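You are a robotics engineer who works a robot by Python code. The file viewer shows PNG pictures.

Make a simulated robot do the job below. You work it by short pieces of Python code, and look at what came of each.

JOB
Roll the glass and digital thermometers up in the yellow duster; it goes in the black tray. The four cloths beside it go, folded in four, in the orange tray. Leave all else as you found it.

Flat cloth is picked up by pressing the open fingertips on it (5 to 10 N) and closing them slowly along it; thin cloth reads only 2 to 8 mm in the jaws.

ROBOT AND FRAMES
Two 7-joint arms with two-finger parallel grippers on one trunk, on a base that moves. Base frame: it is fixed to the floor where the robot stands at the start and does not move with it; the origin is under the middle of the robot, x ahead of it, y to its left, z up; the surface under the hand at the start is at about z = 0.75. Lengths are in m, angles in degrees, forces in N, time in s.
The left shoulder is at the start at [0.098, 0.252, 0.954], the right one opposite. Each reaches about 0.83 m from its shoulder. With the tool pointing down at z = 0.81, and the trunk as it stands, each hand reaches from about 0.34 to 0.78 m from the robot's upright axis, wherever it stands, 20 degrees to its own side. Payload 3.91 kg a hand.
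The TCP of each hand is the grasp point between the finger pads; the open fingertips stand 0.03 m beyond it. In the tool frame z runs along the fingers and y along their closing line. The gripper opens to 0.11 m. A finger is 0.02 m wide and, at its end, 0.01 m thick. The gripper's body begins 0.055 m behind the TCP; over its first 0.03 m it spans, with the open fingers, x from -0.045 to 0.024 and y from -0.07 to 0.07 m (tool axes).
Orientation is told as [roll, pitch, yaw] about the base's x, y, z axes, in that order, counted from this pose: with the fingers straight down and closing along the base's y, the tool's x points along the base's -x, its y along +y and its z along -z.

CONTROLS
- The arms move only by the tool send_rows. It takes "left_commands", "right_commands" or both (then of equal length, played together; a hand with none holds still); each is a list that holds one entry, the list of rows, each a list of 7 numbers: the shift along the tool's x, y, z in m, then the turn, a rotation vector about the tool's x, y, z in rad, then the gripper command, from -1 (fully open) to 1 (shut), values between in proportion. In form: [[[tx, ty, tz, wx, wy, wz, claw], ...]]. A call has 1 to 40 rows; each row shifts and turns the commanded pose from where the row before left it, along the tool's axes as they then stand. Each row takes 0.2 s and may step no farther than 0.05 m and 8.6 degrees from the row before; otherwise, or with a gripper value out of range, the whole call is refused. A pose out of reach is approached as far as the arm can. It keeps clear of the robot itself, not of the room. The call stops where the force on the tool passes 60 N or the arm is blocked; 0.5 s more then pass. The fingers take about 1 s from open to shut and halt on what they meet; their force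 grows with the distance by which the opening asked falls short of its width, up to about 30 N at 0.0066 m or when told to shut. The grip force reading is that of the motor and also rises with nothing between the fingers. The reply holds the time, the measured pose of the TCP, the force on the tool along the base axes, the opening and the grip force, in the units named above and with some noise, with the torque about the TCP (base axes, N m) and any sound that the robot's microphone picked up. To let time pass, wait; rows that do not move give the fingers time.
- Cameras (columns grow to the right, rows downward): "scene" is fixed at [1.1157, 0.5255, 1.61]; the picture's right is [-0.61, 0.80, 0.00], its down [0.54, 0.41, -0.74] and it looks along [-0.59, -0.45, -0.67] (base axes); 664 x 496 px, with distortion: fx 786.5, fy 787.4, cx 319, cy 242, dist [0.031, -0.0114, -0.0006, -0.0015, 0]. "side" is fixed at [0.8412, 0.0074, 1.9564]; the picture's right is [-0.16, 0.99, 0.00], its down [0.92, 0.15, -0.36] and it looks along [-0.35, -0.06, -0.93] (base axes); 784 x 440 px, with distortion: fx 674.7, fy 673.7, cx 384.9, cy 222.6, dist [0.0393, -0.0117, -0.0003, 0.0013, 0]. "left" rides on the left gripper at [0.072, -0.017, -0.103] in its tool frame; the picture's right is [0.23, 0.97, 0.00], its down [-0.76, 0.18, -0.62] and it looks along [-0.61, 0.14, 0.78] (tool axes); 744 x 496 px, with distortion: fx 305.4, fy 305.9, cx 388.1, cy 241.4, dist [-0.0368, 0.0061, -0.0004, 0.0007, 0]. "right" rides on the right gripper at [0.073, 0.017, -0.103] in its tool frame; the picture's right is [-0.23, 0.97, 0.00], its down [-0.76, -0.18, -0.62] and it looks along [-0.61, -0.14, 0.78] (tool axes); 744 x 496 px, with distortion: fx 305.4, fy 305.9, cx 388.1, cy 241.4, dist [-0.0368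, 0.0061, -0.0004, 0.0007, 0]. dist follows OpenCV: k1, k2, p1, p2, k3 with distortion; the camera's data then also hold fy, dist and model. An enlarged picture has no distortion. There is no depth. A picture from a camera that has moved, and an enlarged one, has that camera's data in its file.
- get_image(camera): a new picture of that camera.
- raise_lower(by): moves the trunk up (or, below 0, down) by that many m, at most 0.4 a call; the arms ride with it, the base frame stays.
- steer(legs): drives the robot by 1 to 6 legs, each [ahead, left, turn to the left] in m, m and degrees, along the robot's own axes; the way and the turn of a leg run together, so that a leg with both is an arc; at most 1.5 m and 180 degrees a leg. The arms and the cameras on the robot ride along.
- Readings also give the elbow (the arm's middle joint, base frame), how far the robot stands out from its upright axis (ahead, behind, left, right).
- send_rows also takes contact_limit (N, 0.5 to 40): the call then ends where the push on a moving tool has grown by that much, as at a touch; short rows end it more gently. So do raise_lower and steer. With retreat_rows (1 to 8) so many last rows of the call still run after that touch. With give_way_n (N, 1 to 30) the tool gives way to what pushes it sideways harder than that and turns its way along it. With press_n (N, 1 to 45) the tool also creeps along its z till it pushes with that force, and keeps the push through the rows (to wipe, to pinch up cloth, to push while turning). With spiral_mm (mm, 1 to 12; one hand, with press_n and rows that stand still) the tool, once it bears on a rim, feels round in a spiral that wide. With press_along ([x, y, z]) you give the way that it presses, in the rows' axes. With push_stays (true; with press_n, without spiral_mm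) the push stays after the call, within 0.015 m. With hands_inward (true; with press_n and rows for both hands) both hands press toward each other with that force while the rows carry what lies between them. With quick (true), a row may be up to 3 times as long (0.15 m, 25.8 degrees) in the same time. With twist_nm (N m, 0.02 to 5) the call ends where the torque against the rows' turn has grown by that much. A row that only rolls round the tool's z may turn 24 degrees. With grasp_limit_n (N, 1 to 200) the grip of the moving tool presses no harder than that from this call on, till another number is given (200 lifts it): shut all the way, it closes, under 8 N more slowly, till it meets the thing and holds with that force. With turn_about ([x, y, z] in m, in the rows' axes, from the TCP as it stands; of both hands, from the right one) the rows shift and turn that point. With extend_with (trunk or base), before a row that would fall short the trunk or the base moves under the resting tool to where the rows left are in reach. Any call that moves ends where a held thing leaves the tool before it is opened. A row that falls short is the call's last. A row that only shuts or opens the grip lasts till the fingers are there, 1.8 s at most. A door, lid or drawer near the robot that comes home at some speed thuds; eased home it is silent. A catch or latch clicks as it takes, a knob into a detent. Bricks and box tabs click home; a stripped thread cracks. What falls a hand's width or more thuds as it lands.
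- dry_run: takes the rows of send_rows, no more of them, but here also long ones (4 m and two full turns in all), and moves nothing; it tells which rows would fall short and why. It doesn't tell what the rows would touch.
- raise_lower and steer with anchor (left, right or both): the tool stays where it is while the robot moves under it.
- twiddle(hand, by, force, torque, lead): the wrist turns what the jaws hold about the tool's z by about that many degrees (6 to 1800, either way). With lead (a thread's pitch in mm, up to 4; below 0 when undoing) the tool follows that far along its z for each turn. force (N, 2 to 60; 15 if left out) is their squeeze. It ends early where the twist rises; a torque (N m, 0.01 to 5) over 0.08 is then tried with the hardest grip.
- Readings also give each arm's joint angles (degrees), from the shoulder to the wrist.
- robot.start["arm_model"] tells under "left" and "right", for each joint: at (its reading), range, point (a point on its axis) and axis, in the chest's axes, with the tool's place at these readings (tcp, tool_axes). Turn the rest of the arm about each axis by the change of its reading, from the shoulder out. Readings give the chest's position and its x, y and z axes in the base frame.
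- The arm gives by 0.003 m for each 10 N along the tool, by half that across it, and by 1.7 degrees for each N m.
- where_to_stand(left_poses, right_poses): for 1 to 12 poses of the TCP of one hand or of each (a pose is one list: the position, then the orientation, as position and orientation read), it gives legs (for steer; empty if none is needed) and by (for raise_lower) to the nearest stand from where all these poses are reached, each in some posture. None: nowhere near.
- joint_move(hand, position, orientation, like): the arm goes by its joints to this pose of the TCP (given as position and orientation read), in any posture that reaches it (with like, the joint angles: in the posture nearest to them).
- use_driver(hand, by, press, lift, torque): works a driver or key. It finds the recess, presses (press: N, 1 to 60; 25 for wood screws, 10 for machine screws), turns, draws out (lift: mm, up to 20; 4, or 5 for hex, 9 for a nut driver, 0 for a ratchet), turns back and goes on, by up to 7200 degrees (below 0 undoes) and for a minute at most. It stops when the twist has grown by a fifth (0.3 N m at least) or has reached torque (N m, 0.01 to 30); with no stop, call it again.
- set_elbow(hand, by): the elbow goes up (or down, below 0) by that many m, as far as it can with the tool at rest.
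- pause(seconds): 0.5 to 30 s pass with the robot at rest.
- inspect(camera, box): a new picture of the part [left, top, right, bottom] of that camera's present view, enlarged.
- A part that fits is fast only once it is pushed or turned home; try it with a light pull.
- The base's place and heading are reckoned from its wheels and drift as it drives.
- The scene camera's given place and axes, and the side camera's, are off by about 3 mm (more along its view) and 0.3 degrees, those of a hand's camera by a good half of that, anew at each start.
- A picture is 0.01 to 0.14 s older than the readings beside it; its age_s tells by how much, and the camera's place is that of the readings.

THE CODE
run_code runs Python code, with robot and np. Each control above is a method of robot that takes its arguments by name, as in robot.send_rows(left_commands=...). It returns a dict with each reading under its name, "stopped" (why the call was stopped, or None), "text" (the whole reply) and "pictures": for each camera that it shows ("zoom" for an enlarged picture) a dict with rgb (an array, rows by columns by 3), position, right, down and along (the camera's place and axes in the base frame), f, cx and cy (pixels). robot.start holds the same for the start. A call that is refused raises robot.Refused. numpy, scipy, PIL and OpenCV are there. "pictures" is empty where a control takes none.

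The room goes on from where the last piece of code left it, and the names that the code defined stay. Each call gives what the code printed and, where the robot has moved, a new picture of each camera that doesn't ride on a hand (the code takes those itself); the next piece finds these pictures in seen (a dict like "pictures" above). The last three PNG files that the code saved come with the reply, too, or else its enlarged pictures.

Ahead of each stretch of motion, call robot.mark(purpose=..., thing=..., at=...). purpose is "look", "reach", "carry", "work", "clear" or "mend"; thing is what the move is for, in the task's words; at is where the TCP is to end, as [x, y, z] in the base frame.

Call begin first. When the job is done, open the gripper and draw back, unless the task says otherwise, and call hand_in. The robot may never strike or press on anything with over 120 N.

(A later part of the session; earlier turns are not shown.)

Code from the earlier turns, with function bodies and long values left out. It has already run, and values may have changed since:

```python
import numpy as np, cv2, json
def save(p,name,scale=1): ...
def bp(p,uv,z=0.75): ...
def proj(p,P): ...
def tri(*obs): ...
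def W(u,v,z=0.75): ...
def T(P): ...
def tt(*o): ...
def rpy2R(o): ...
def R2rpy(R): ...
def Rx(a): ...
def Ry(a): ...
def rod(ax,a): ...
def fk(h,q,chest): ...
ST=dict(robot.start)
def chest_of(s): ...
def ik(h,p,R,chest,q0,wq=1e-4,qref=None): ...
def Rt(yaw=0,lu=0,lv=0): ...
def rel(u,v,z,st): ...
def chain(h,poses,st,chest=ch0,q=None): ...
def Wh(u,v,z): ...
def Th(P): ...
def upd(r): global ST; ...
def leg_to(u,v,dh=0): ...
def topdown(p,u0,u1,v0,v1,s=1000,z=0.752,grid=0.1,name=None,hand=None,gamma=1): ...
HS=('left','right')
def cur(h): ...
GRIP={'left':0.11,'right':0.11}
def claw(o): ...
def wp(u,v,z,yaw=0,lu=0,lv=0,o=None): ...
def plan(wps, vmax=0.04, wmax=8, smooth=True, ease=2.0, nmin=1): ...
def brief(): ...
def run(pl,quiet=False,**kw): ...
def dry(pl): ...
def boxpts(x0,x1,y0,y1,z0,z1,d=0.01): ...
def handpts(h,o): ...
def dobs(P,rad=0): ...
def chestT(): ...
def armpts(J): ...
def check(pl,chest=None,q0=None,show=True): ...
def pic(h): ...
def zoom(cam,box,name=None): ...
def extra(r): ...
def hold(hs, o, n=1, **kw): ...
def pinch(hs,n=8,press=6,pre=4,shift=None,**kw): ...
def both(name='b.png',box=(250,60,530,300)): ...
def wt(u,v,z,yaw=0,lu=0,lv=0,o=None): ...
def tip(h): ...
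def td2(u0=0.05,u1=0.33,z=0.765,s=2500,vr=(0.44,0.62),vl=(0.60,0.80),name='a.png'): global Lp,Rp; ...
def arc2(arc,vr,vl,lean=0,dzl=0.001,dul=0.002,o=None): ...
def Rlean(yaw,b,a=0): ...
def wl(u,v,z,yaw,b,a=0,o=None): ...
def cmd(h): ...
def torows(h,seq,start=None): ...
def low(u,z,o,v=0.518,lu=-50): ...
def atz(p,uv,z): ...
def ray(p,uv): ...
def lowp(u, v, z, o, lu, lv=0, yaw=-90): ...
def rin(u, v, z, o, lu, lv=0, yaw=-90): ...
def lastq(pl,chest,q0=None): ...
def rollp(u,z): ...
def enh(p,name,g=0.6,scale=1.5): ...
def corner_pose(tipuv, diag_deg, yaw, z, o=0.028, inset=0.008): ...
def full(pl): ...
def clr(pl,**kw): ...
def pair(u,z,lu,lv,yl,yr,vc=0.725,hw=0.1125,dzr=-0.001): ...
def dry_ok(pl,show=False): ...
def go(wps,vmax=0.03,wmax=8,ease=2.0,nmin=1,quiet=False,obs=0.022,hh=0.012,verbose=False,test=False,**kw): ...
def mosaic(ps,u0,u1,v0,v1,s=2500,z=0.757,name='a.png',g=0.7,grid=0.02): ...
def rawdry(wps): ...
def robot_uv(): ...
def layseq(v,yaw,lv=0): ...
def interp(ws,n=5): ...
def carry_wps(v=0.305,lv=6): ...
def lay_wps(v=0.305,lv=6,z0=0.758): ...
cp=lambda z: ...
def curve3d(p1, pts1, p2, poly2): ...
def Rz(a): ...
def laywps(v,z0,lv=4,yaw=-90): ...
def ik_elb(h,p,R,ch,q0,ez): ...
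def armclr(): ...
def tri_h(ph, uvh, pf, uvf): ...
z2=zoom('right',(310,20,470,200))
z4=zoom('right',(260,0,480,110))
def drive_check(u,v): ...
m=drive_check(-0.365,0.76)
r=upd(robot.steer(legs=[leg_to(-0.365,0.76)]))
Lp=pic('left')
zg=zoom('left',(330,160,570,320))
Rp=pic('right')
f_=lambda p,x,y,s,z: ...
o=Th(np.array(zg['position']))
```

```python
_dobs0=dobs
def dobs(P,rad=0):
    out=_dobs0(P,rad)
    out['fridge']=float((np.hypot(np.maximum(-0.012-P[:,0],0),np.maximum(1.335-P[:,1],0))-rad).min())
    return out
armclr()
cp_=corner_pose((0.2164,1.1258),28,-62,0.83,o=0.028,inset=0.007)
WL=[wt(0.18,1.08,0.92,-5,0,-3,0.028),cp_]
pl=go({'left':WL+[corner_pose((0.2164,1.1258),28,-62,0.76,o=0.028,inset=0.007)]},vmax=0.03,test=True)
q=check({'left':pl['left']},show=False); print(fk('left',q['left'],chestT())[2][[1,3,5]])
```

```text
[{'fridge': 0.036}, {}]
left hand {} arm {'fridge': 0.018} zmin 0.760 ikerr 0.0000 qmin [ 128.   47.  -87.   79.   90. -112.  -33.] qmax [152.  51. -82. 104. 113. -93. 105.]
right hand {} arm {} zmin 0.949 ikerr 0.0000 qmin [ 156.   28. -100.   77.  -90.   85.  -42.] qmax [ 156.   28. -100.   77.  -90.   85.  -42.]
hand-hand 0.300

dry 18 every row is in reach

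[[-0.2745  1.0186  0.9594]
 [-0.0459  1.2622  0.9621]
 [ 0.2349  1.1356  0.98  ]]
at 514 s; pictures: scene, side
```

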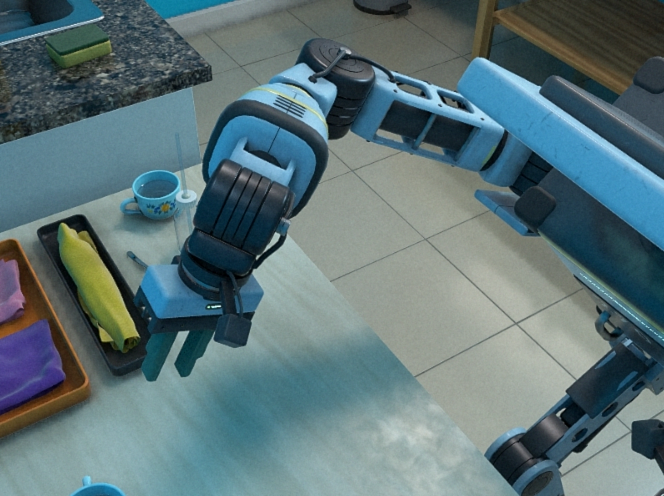

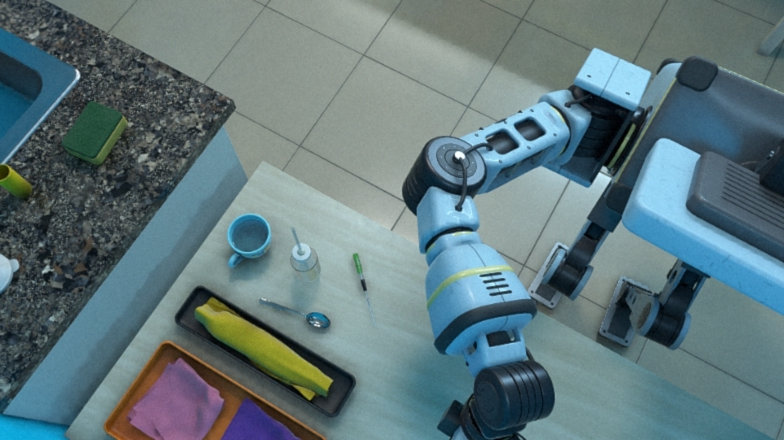

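```python
r=go({'left':WL},vmax=0.03,obs=0.015); armclr()
Lp1=pic('left'); enh(Lp1,'a.png',0.7,1.4)
zp=zoom('left',(290,40,590,260)); enh(zp,'b.png',0.9,1.4)
topdown(Lp1,0.0,0.42,1.04,1.34,s=2200,z=0.757,grid=0.02,name='c.png',gamma=0.8)
```

```text
rows 16 t 518.0
L uvz [0.235  1.1358 0.8591] rpy [  0.    0.1 -62.1] F [0.6, 0.4, 0.3] open 0.0283 grip 0.0 q [ 135   50  -86   80   93 -100  -33] elb [-0.04  1.26  0.99]
R uvz [0.3131 0.5791 0.9869] rpy [ 26.1  -4.5 -91.6] F [-0.9, -0.2, -0.1] open 0.0277 grip 0.0 q [ 156   28 -100   77  -90   85  -42] elb [0.01 0.39 1.1 ]
[{'fridge': 0.022}, {}]
at 518 s; pictures: scene, side, a.png, b.png, c.png
```

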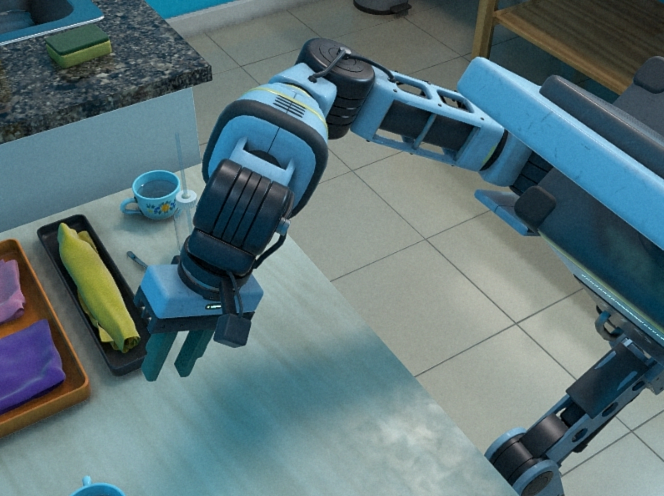

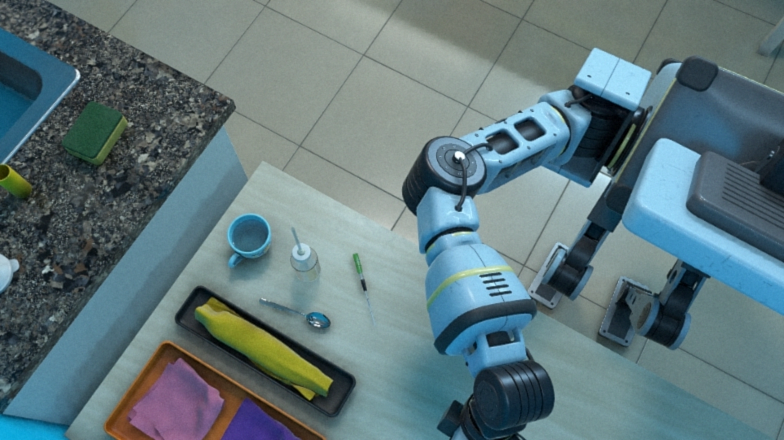

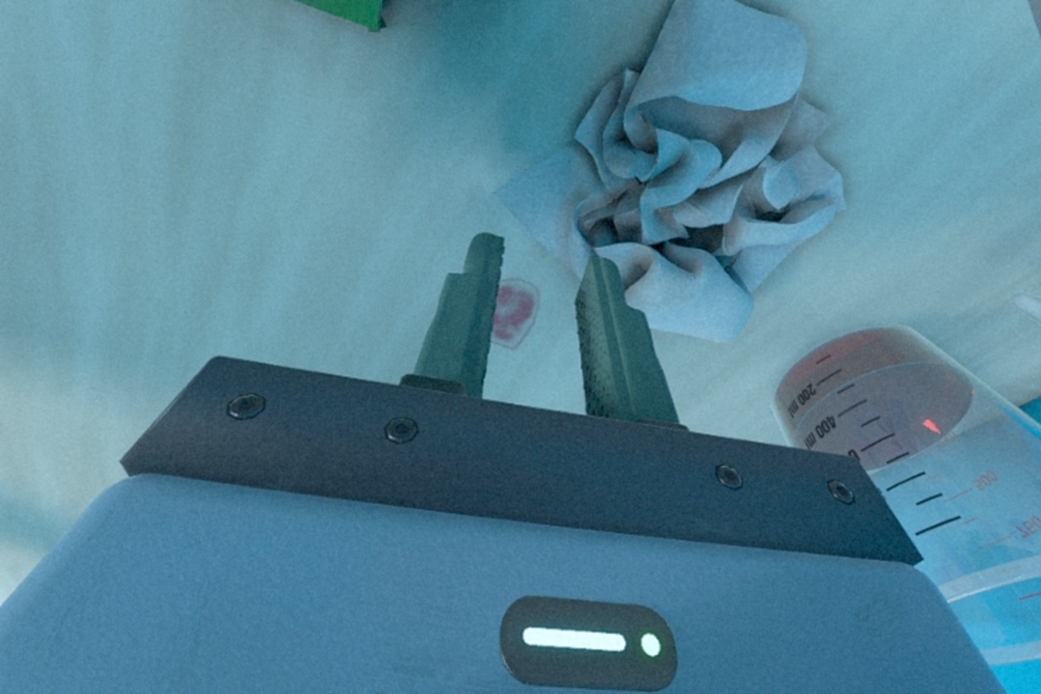

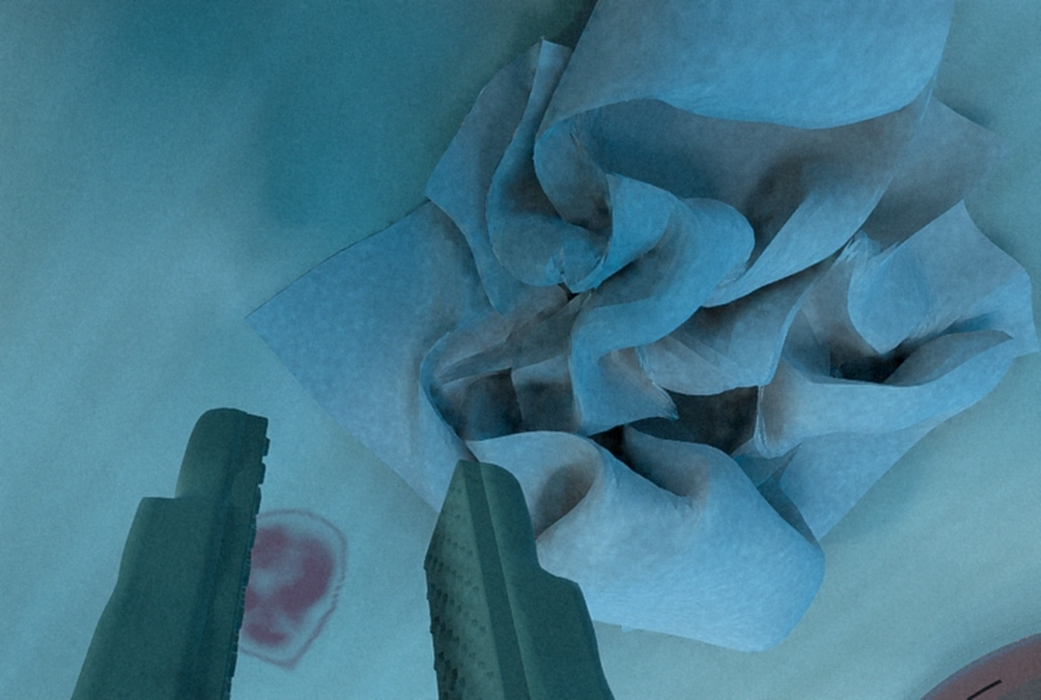

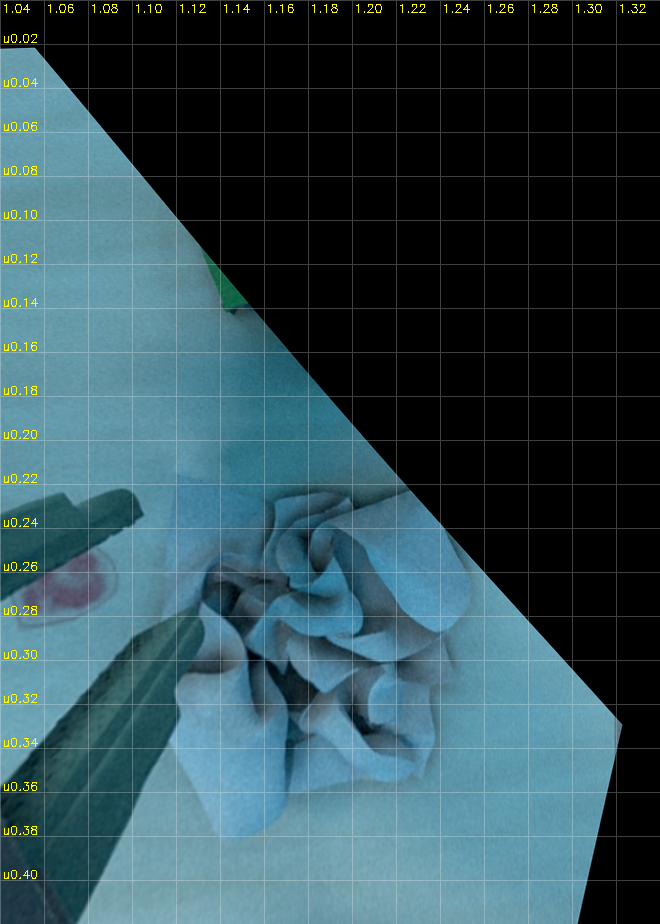

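```python
A_=f_(zp,247,317,1.4,0.755); e1=f_(zp,428,200,1.4,0.757); e2=f_(zp,438,503,1.4,0.756)
print(A_,e1,e2,[np.degrees(np.arctan2(*(e-A_)[[1,0]])) for e in (e1,e2)])
print('foot',f_(zp,420,365,1.4,0.765),f_(zp,470,290,1.4,0.765))
X,err=tri((zp,(247/1.4,317/1.4)),(zg,(131/1.4,255/1.4))); print(Th(X),err)
```

```text
[0.2167 1.1206 0.755 ] [0.2297 1.1644 0.757 ] [0.2807 1.1149 0.756 ] [np.float64(73.46891899659437), np.float64(-5.089476913849943)]
foot [0.2498 1.1403 0.765 ] [0.2465 1.1587 0.765 ]
[0.215  1.123  0.7611] [0.0008, 0.0008]
at 518 s; pictures: none, as the robot has not moved
```

```python
c1=corner_pose((0.2162,1.1212),34,-56,0.785,o=0.024,inset=0.007); c2=corner_pose((0.2162,1.1212),34,-56,0.7595,o=0.024,inset=0.007)
robot.mark(purpose='reach',thing='pale cloth, first corner',at=list(map(float,Wh(*c2[0]))))
r=go({'left':[c1,c2]},vmax=0.018,obs=0.012); armclr()
za=zoom('left',(300,90,520,260)); enh(za,'a.png',0.8,1.3)
r=pinch(['left'],n=7,press=8,pre=2)
zb=zoom('left',(300,90,520,260)); enh(zb,'b.png',0.8,1.3)
```

```text
rows 6 t 519.5
L uvz [0.2321 1.1317 0.7899] rpy [  0.    0.2 -56.2] F [0.5, 0.2, 0.6] open 0.0252 grip 0.0 q [130  51 -89  83  91 -93 -25] elb [-0.05  1.26  0.97]
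R uvz [0.3131 0.5792 0.9869] rpy [ 26.1  -4.6 -91.6] F [-1.1, -0.1, -0.1] open 0.0277 grip 0.0 q [ 156   28 -100   77  -90   85  -42] elb [0.01 0.39 1.1 ]
[{'fridge': 0.018}, {}]
L uvz [0.2321 1.1319 0.7884] rpy [  0.1  -0.3 -55.7] F [1.3, -0.3, 6.5] open 0.002 grip 30.2 q [129  52 -88  83  90 -92 -25] elb [-0.05  1.26  0.96]
R uvz [0.3125 0.5789 0.9871] rpy [ 26.1  -4.5 -91.6] F [-1.1, 0.0, 0.2] open 0.0277 grip 0.0 q [ 156   28 -100   77  -90   85  -42] elb [0.01 0.39 1.1 ]
at 523 s; pictures: scene, side, a.png, b.png
```

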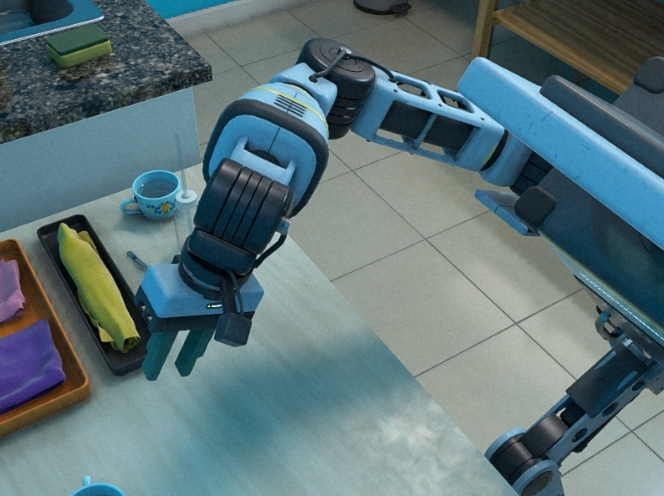

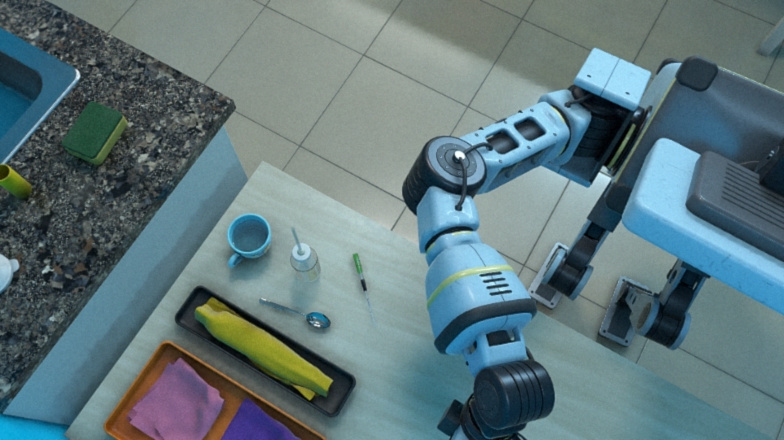

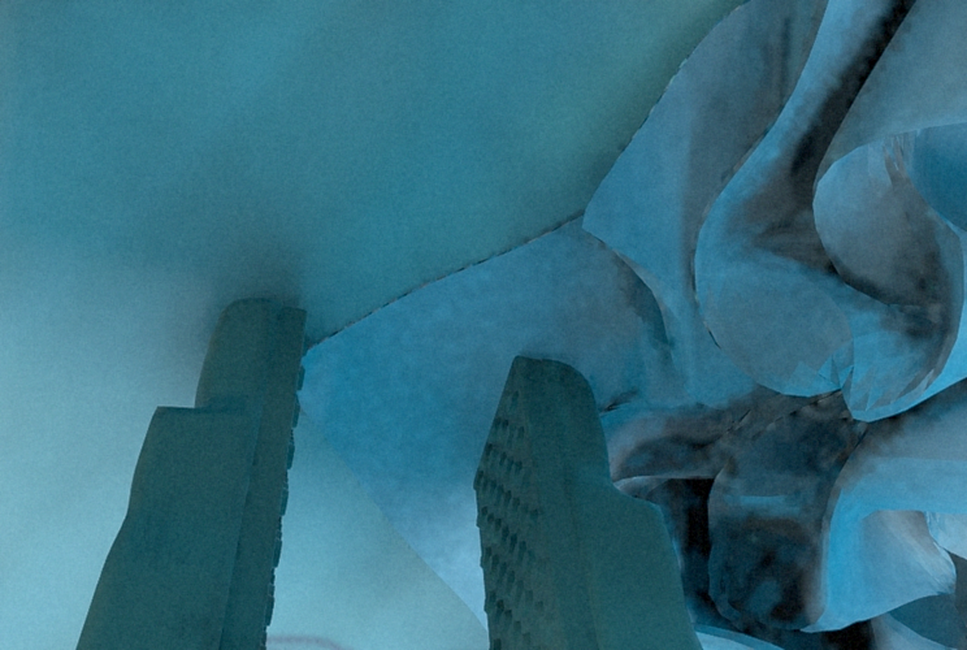

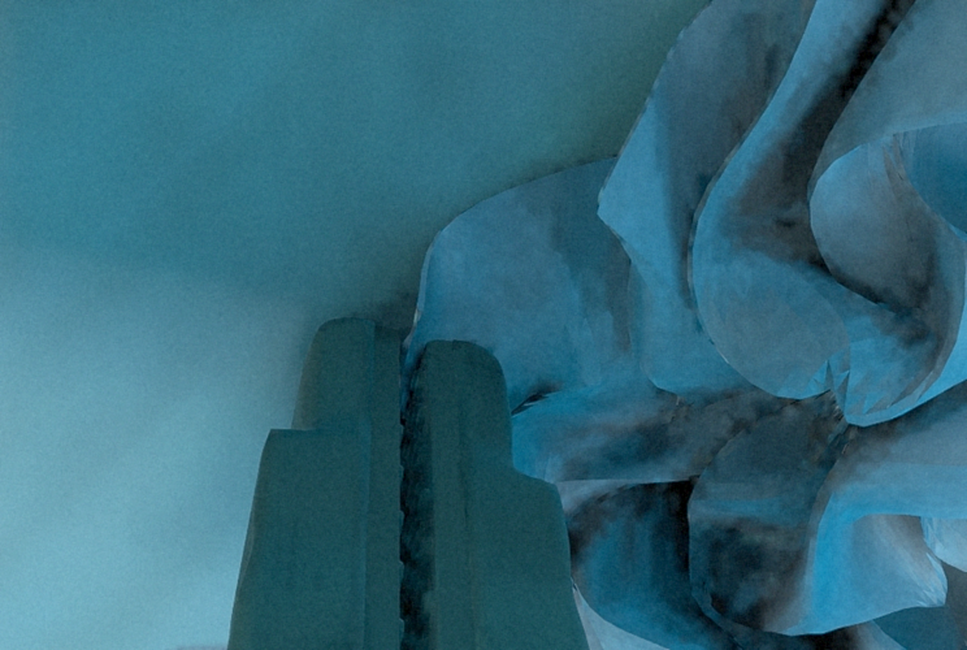

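```python
Sc=seen['scene']; Cs=seen['side']
print(T(np.array(Sc['position'])),T(np.array(Cs['position'])))
for u in (0.12,0.18,0.24):
    for v in (0.70,0.76,0.82):
        print(u,v,[proj(Sc,np.array([W(u,v,z)]))[0].round().astype(int).tolist() for z in (1.08,0.87,0.77)],[proj(Cs,np.array([W(u,v,z)]))[0].round().astype(int).tolist() for z in (1.08,0.87,0.77)])
```

```text
[0.4616 1.0872 1.61  ] [0.3891 0.5053 1.9564]
0.12 0.7 [[411, 293], [396, 425], [391, 474]] [[623, 368], [578, 389], [563, 396]]
0.12 0.76 [[452, 335], [430, 466], [421, 514]] [[667, 392], [614, 409], [596, 415]]
0.12 0.82 [[497, 382], [466, 510], [455, 557]] [[714, 418], [651, 429], [629, 434]]
0.18 0.7 [[358, 319], [351, 450], [349, 498]] [[604, 410], [563, 423], [548, 428]]
0.18 0.76 [[397, 363], [383, 493], [378, 540]] [[649, 436], [599, 444], [581, 447]]
0.18 0.82 [[441, 413], [419, 540], [411, 586]] [[697, 462], [636, 465], [615, 467]]
0.24 0.7 [[301, 346], [304, 476], [305, 524]] [[584, 454], [546, 459], [533, 461]]
0.24 0.76 [[338, 394], [334, 522], [333, 568]] [[631, 481], [583, 481], [566, 481]]
0.24 0.82 [[380, 448], [368, 572], [364, 617]] [[679, 509], [621, 503], [601, 501]]
at 523 s; pictures: none, as the robot has not moved
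```

```python
WL=[wt(0.24,1.138,0.83,-56,0,0),wt(0.27,1.15,0.96,-56,-6,0),wt(0.26,1.11,1.09,-60,-14,4),wt(0.20,0.93,1.11,-75,-14,14),wt(0.15,0.74,1.10,-90,-12,22)]
WR=[wt(0.31,0.58,0.96,-91,-25,0,0.028),wt(0.28,0.58,0.955,-90,-22,-15,0.028),wt(0.23,0.58,0.945,-90,-16,-38,0.028),wt(0.18,0.58,0.935,-90,-12,-58,0.028),wt(0.15,0.58,0.93,-90,-10,-68,0.028)]
pl=go({'left':WL,'right':WR},vmax=0.03,test=True)
q=check(pl,show=False); print([fk(h,q[h],chestT())[2][[3,5]].round(3) for h in HS])
```

```text
left hand {} arm {'fridge': 0.018} zmin 0.766 ikerr 0.0000 qmin [ 129.   11.  -87.   51.   90. -113.  -41.] qmax [159.  51. -68.  83. 109. -93. -20.]
right hand {} arm {} zmin 0.917 ikerr 0.0000 qmin [ 125.   29. -100.   77.  -89.   57.  -72.] qmax [156.  70. -77. 107. -32.  85. -40.]
hand-hand 0.218

dry 26 every row is in reach

[array([[0.011, 1.06 , 1.127],
       [0.108, 0.822, 1.299]]), array([[-0.121,  0.213,  0.958],
       [ 0.136,  0.376,  1.011]])]
at 523 s; pictures: scene, side
```

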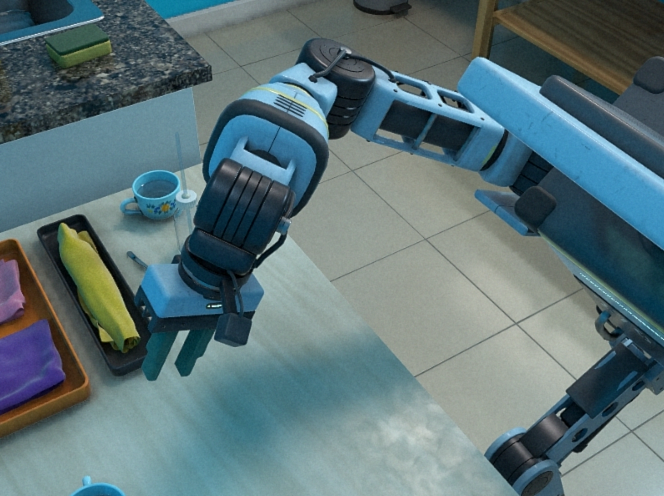

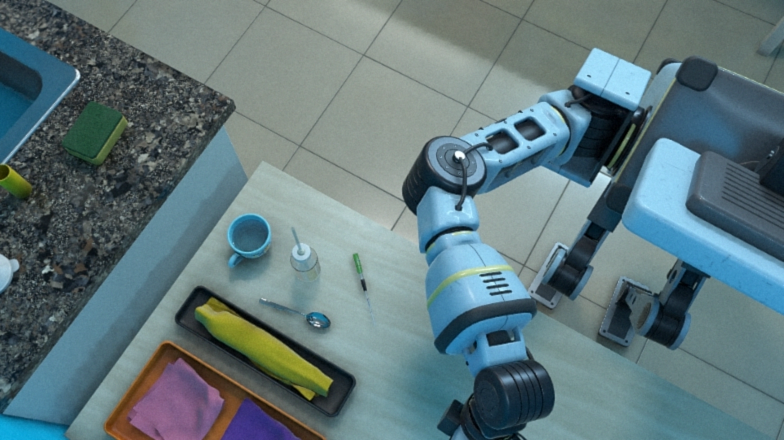

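```python
robot.mark(purpose='carry',thing='pale cloth to the free part of the table',at=list(map(float,Wh(0.145,0.75,1.127))))
WL[2]=wt(0.265,1.135,1.10,-60,-14,4)
r=go({'left':WL[:3],'right':WR[:3]},vmax=0.03,obs=0.012); armclr()
Lp=pic('left'); enh(Lp,'a.png',0.7,1.4)
zb=zoom('left',(290,20,520,260)); enh(zb,'b.png',0.8,1.3)
```

```text
rows 14 t 526.7
L uvz [0.2592 1.1359 1.1266] rpy [ 10.3  -9.9 -61.4] F [1.2, 0.3, -0.3] open 0.002 grip 30.2 q [ 159   32  -78   45   90 -114  -46] elb [-0.03  1.18  1.12]
R uvz [0.2238 0.5623 0.9674] rpy [ 19.7  36.2 -78. ] F [-0.8, -0.2, -0.4] open 0.0277 grip 0.0 q [142  54 -83  94 -62  71 -52] elb [-0.05  0.27  1.02]
[{'fridge': 0.098}, {}]
at 528 s; pictures: scene, side, a.png, b.png
```

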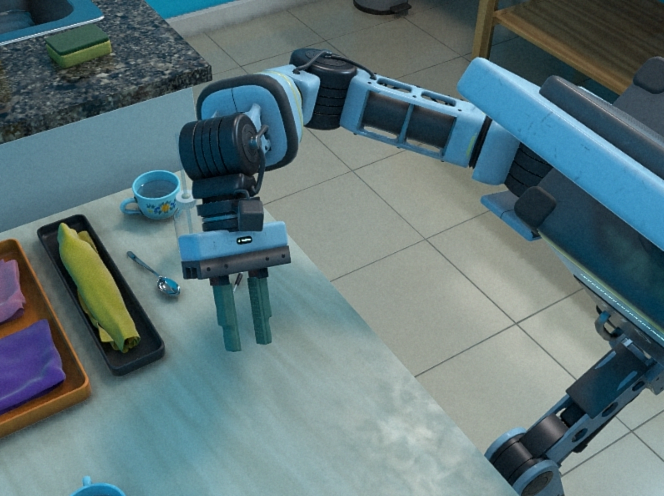

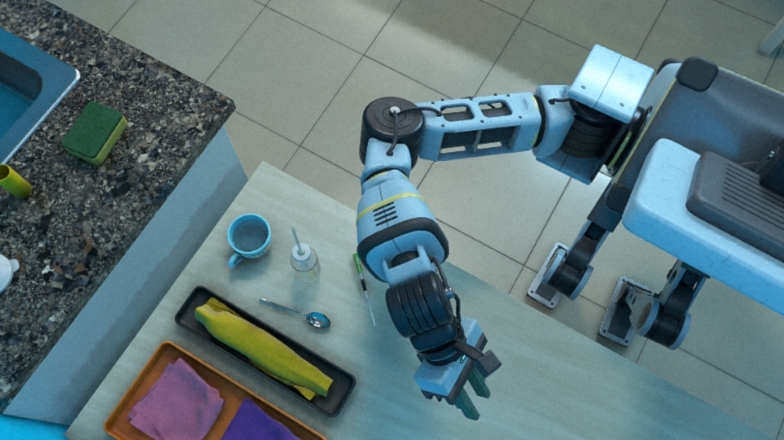

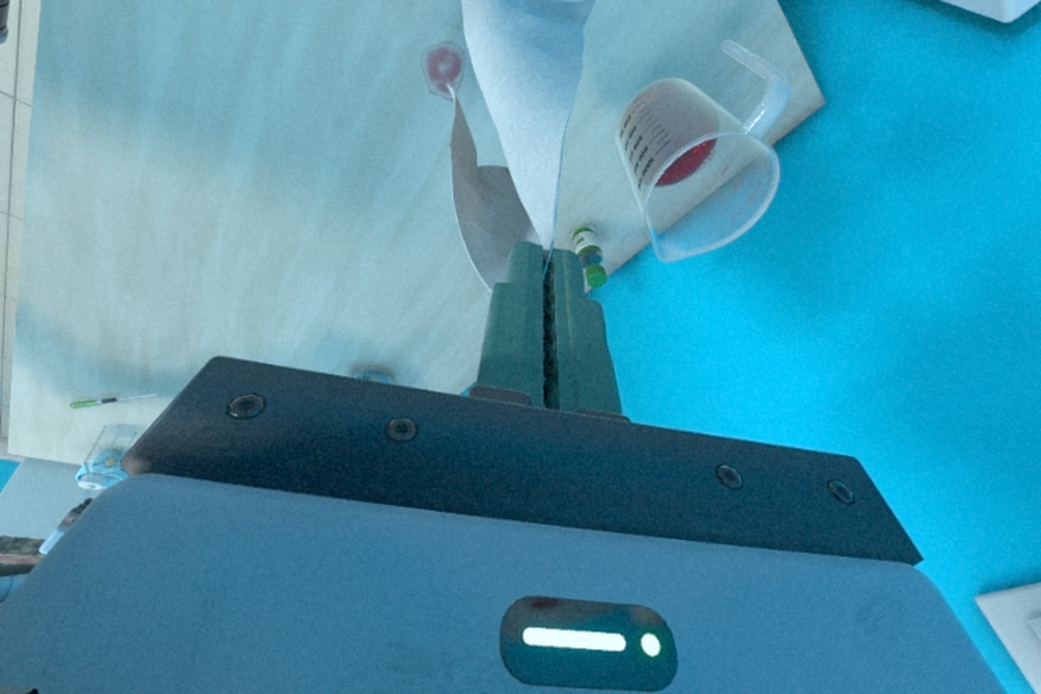

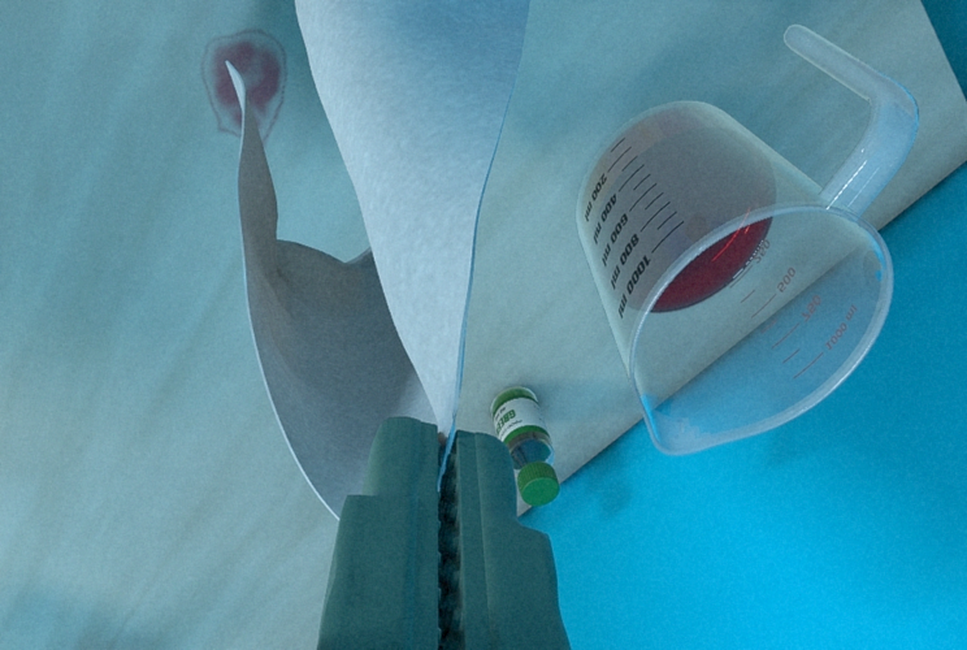

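```python
WL2=[wt(0.205,1.09,1.125,-62,-14,6),wt(0.175,0.92,1.125,-70,-14,14),wt(0.15,0.74,1.11,-75,-12,22)]
WR2=[wt(0.21,0.58,0.94,-90,-14,-46,0.028),WR[3],WR[4]]
r=go({'left':WL2,'right':WR2},vmax=0.03,verbose=True); armclr()
Lp=pic('left'); enh(Lp,'a.png',0.7,1.4)
Rp=pic('right'); enh(Rp,'b.png',0.7,1.4)
zs=zoom('scene',(300,270,520,496)); enh(zs,'c.png',0.7,1.4)
```

```text
left hand {} arm {'fridge': 0.075} zmin 1.097 ikerr 0.0000 qmin [ 161.   12.  -86.   47.   93. -114.  -45.] qmax [167.  39. -77.  75. 117. -93.  -8.]
right hand {} arm {} zmin 0.917 ikerr 0.0000 qmin [123.  54. -83.  95. -61.  57. -72.] qmax [142.  70. -75. 107. -33.  71. -53.]
hand-hand 0.225

rows 17 t 534.2
L uvz [0.1428 0.7519 1.1386] rpy [  6.6 -24.1 -78.7] F [1.6, 0.2, 0.4] open 0.002 grip 29.6 q [161  12 -74  72 114 -95  -7] elb [-0.    1.06  1.15]
R uvz [0.1486 0.552  0.9408] rpy [ 26.4  65.7 -65.7] F [-0.5, 0.0, -0.3] open 0.0277 grip 0.2 q [124  70 -76 108 -33  57 -72] elb [-0.12  0.21  0.96]
[{}, {'straw': 0.089}]
at 536 s; pictures: scene, side, a.png, b.png, c.png
```

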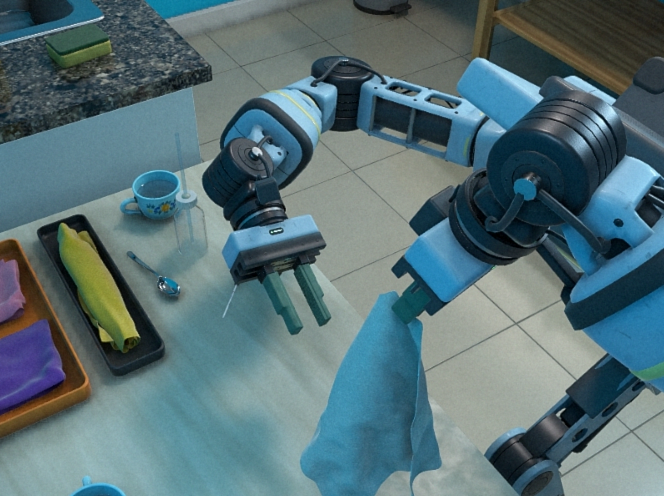

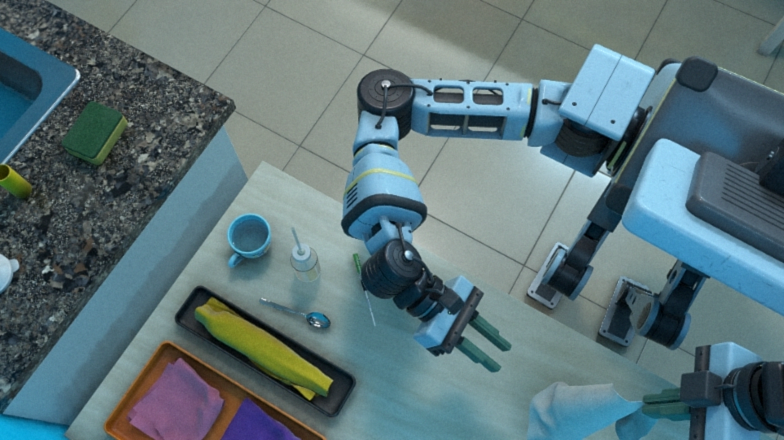

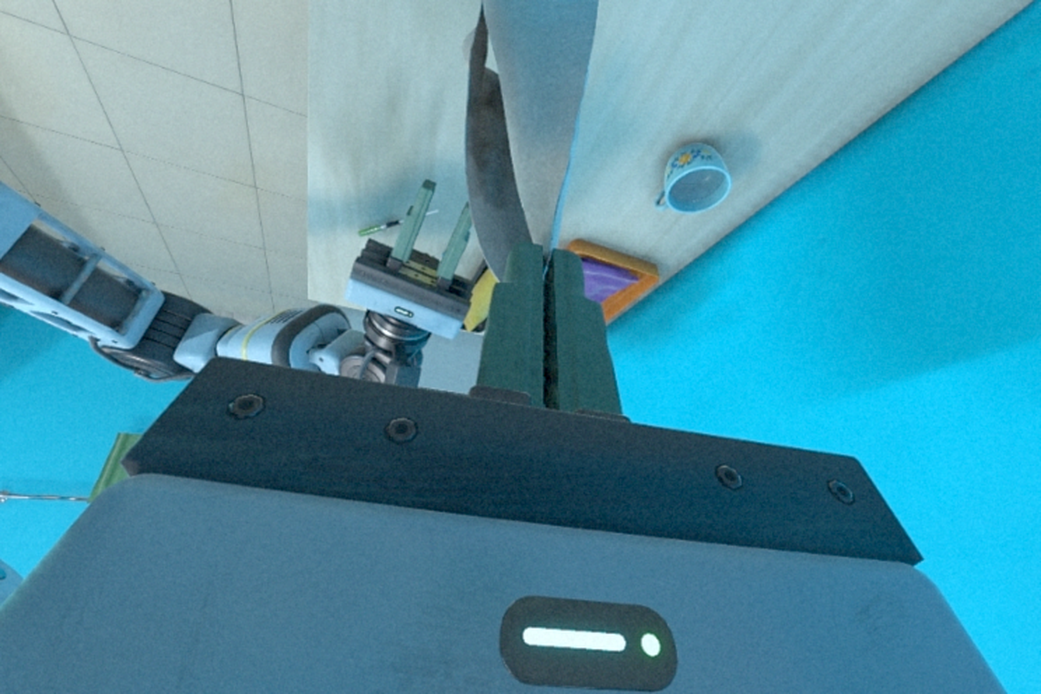

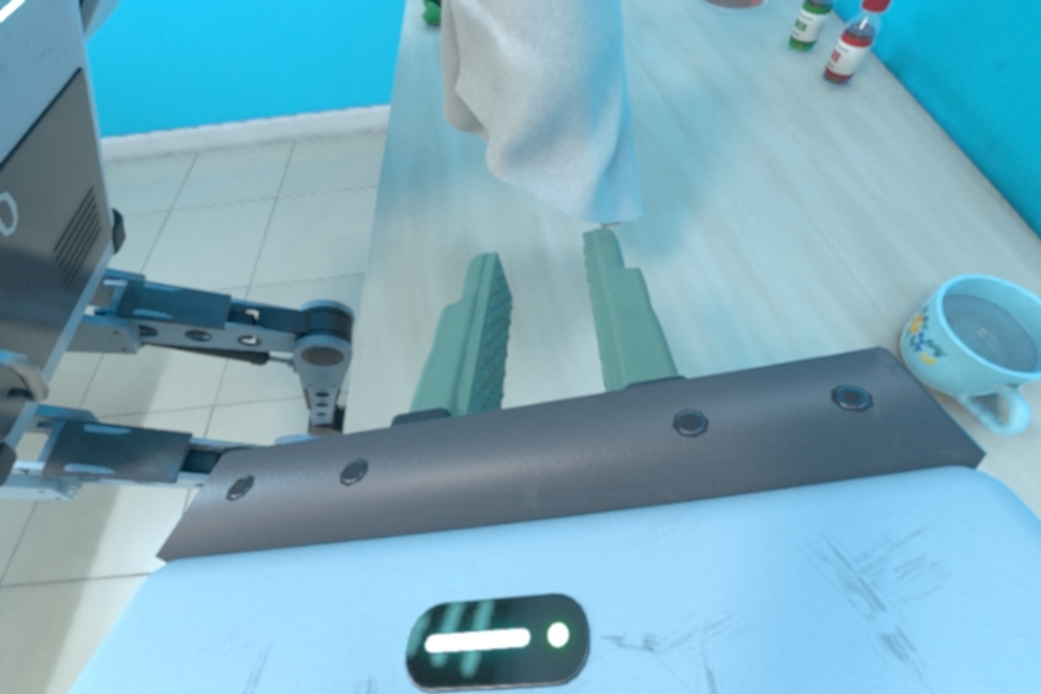

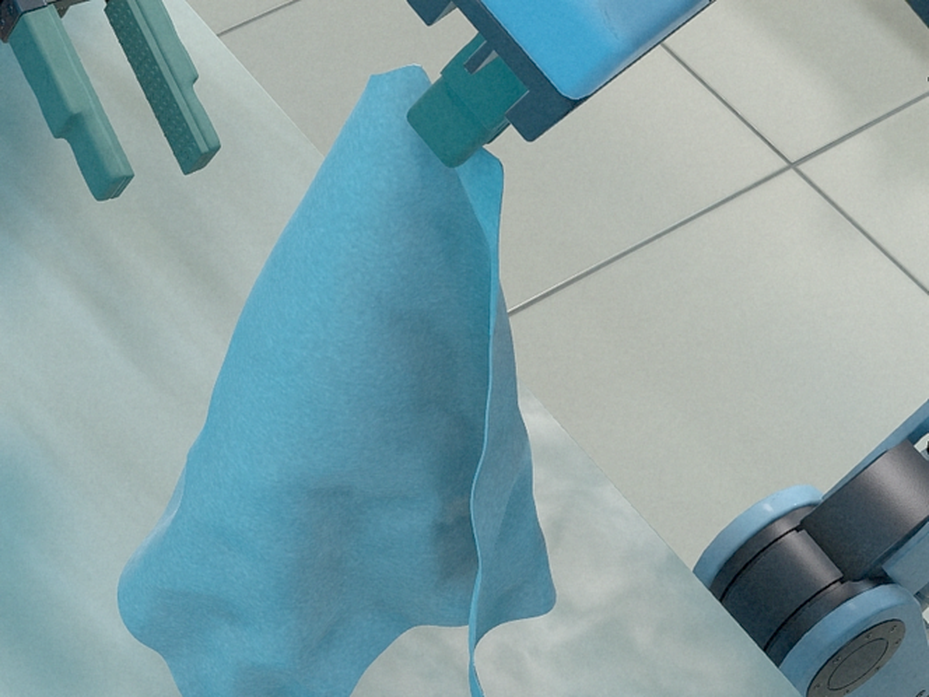

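```python
zc=zoom('side',(510,350,690,440)); enh(zc,'a.png',0.8,1.4)
zr=zoom('right',(280,0,500,180)); enh(zr,'b.png',1.0,1.4)
zl=zoom('left',(290,0,470,200)); enh(zl,'c.png',0.7,1.4)
```

```text
at 540 s; pictures: a.png, b.png, c.png
```

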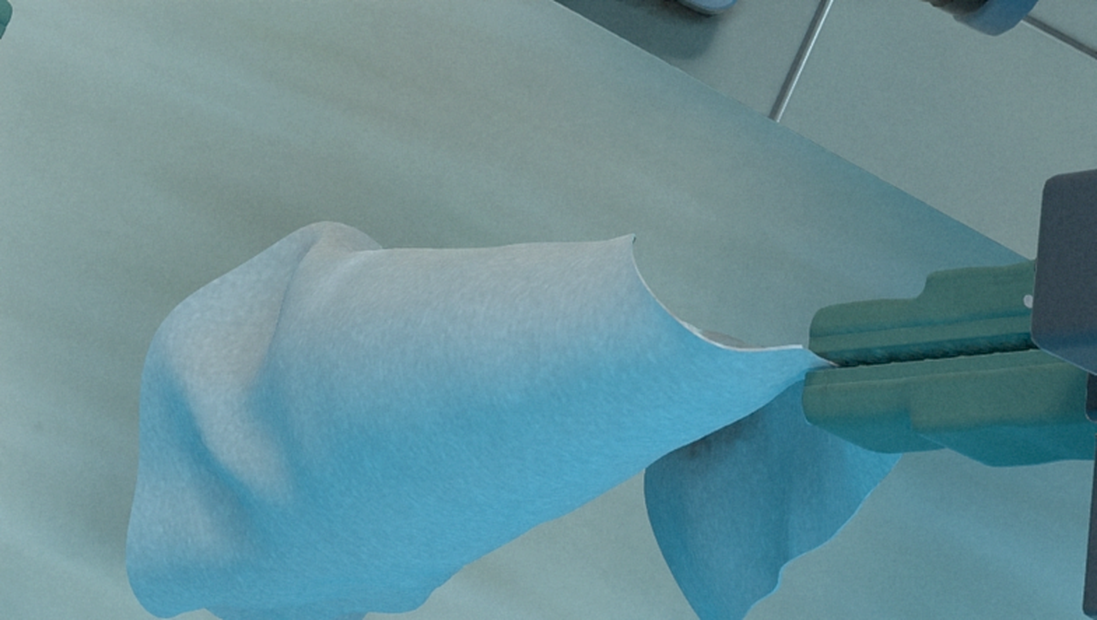

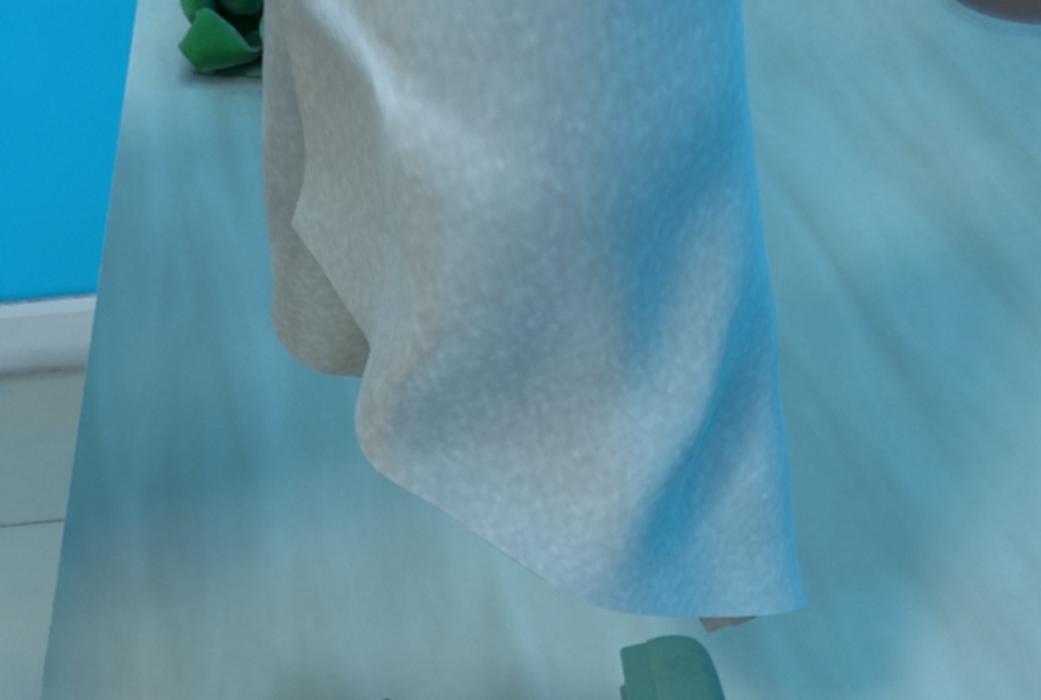

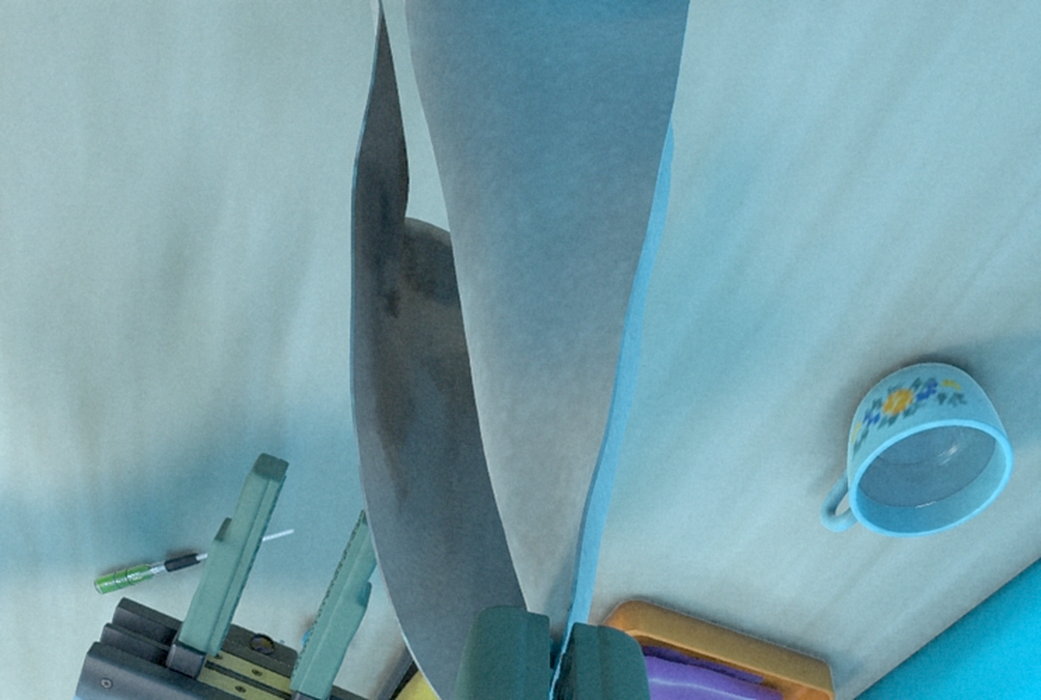

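```python
def aim(u,v,z,az,down,o=None,roll=0):
    # fingertips at (u,v,z), pointing to azimuth az (0=+u, 90=+v), 'down' degrees below level; camera on top
    R=Rz(az)@Rt(0,-(90-down),0)@np.eye(3)
    R=Rz(az-90)@Rt(-90,0,-(90-down))@Rz(roll)
    return (np.array([u,v,z])-0.03*R[:,2],R,o)
print(aim(0.15,0.58,0.93,90,22)[1].round(2)); print(cur('right')[1].round(2))
WL=[wt(0.19,0.75,1.11,10,-12,18),wt(0.22,0.76,1.11,92,-12,18)]
WR=[aim(0.145,0.585,0.93,80,24,0.028),aim(0.14,0.59,0.93,70,26,0.028)]
pl=go({'left':WL,'right':WR},vmax=0.03,wmax=7,test=True)
```

```text
[[-0.    1.    0.  ]
 [ 0.37  0.    0.93]
 [ 0.93  0.   -0.37]]
[[-0.17  0.98  0.07]
 [ 0.38 -0.    0.93]
 [ 0.91  0.18 -0.37]]
left hand {} arm {} zmin 1.105 ikerr 0.0000 qmin [161.   5. -96.  50. 114. -95.  -5.] qmax [169.  12. -74.  72. 127. -92. 140.]
right hand {} arm {} zmin 0.916 ikerr 0.0000 qmin [124.  70. -82. 108. -52.  42. -72.] qmax [132.  76. -76. 122. -33.  56. -34.]
hand-hand 0.227

dry 26 every row is in reach
at 541 s; pictures: scene, side
```

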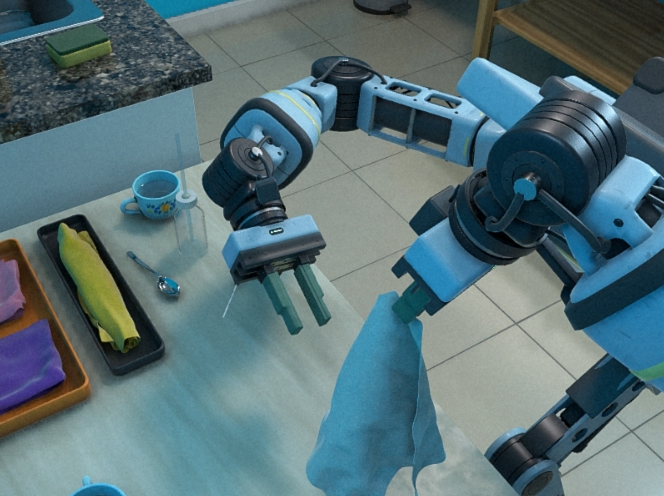

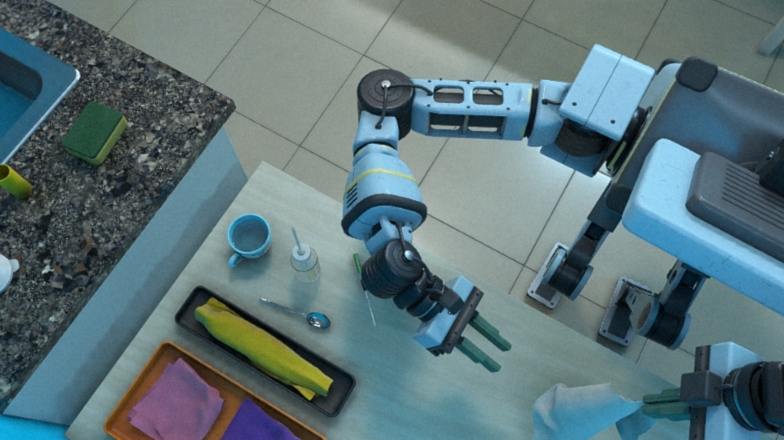

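```python
print([f_(zr,708,630,1.4,z) for z in (0.76,0.78,0.80)],[f_(zr,294,225,1.4,z) for z in (0.86,0.88,0.90)])
robot.mark(purpose='work',thing='pale cloth: turn a second corner toward the right hand',at=list(map(float,Wh(0.21,0.77,1.13))))
WL=[wt(0.19,0.75,1.108,10,-14,18),wt(0.22,0.76,1.105,92,-16,18)]
r=go({'left':WL,'right':WR},vmax=0.03,wmax=7,ease=3); armclr()
Rp=pic('right'); enh(Rp,'a.png',0.9,1.4)
zs=zoom('scene',(230,280,450,496)); enh(zs,'b.png',0.7,1.4)
Lp=pic('left'); enh(Lp,'c.png',0.7,1.4)
```

```text
[array([0.2262, 0.7587, 0.76  ]), array([0.2206, 0.7396, 0.78  ]), array([0.215 , 0.7205, 0.8   ])] [array([0.1055, 0.8351, 0.86  ]), array([0.1098, 0.7977, 0.88  ]), array([0.1141, 0.7603, 0.9   ])]
rows 27 t 546.4
L uvz [0.2111 0.769  1.1327] rpy [-16.6  17.9  86.5] F [1.7, 0.3, 0.1] open 0.0017 grip 29.8 q [162   8 -80  59 110 -95 147] elb [0.   1.04 1.15]
R uvz [0.1303 0.5649 0.9431] rpy [  -0.9   63.9 -110.9] F [-0.8, -0.1, -0.4] open 0.0277 grip 0.1 q [131  76 -80 122 -52  42 -33] elb [-0.15  0.2   0.97]
[{}, {}]
at 548 s; pictures: scene, side, a.png, b.png, c.png
```

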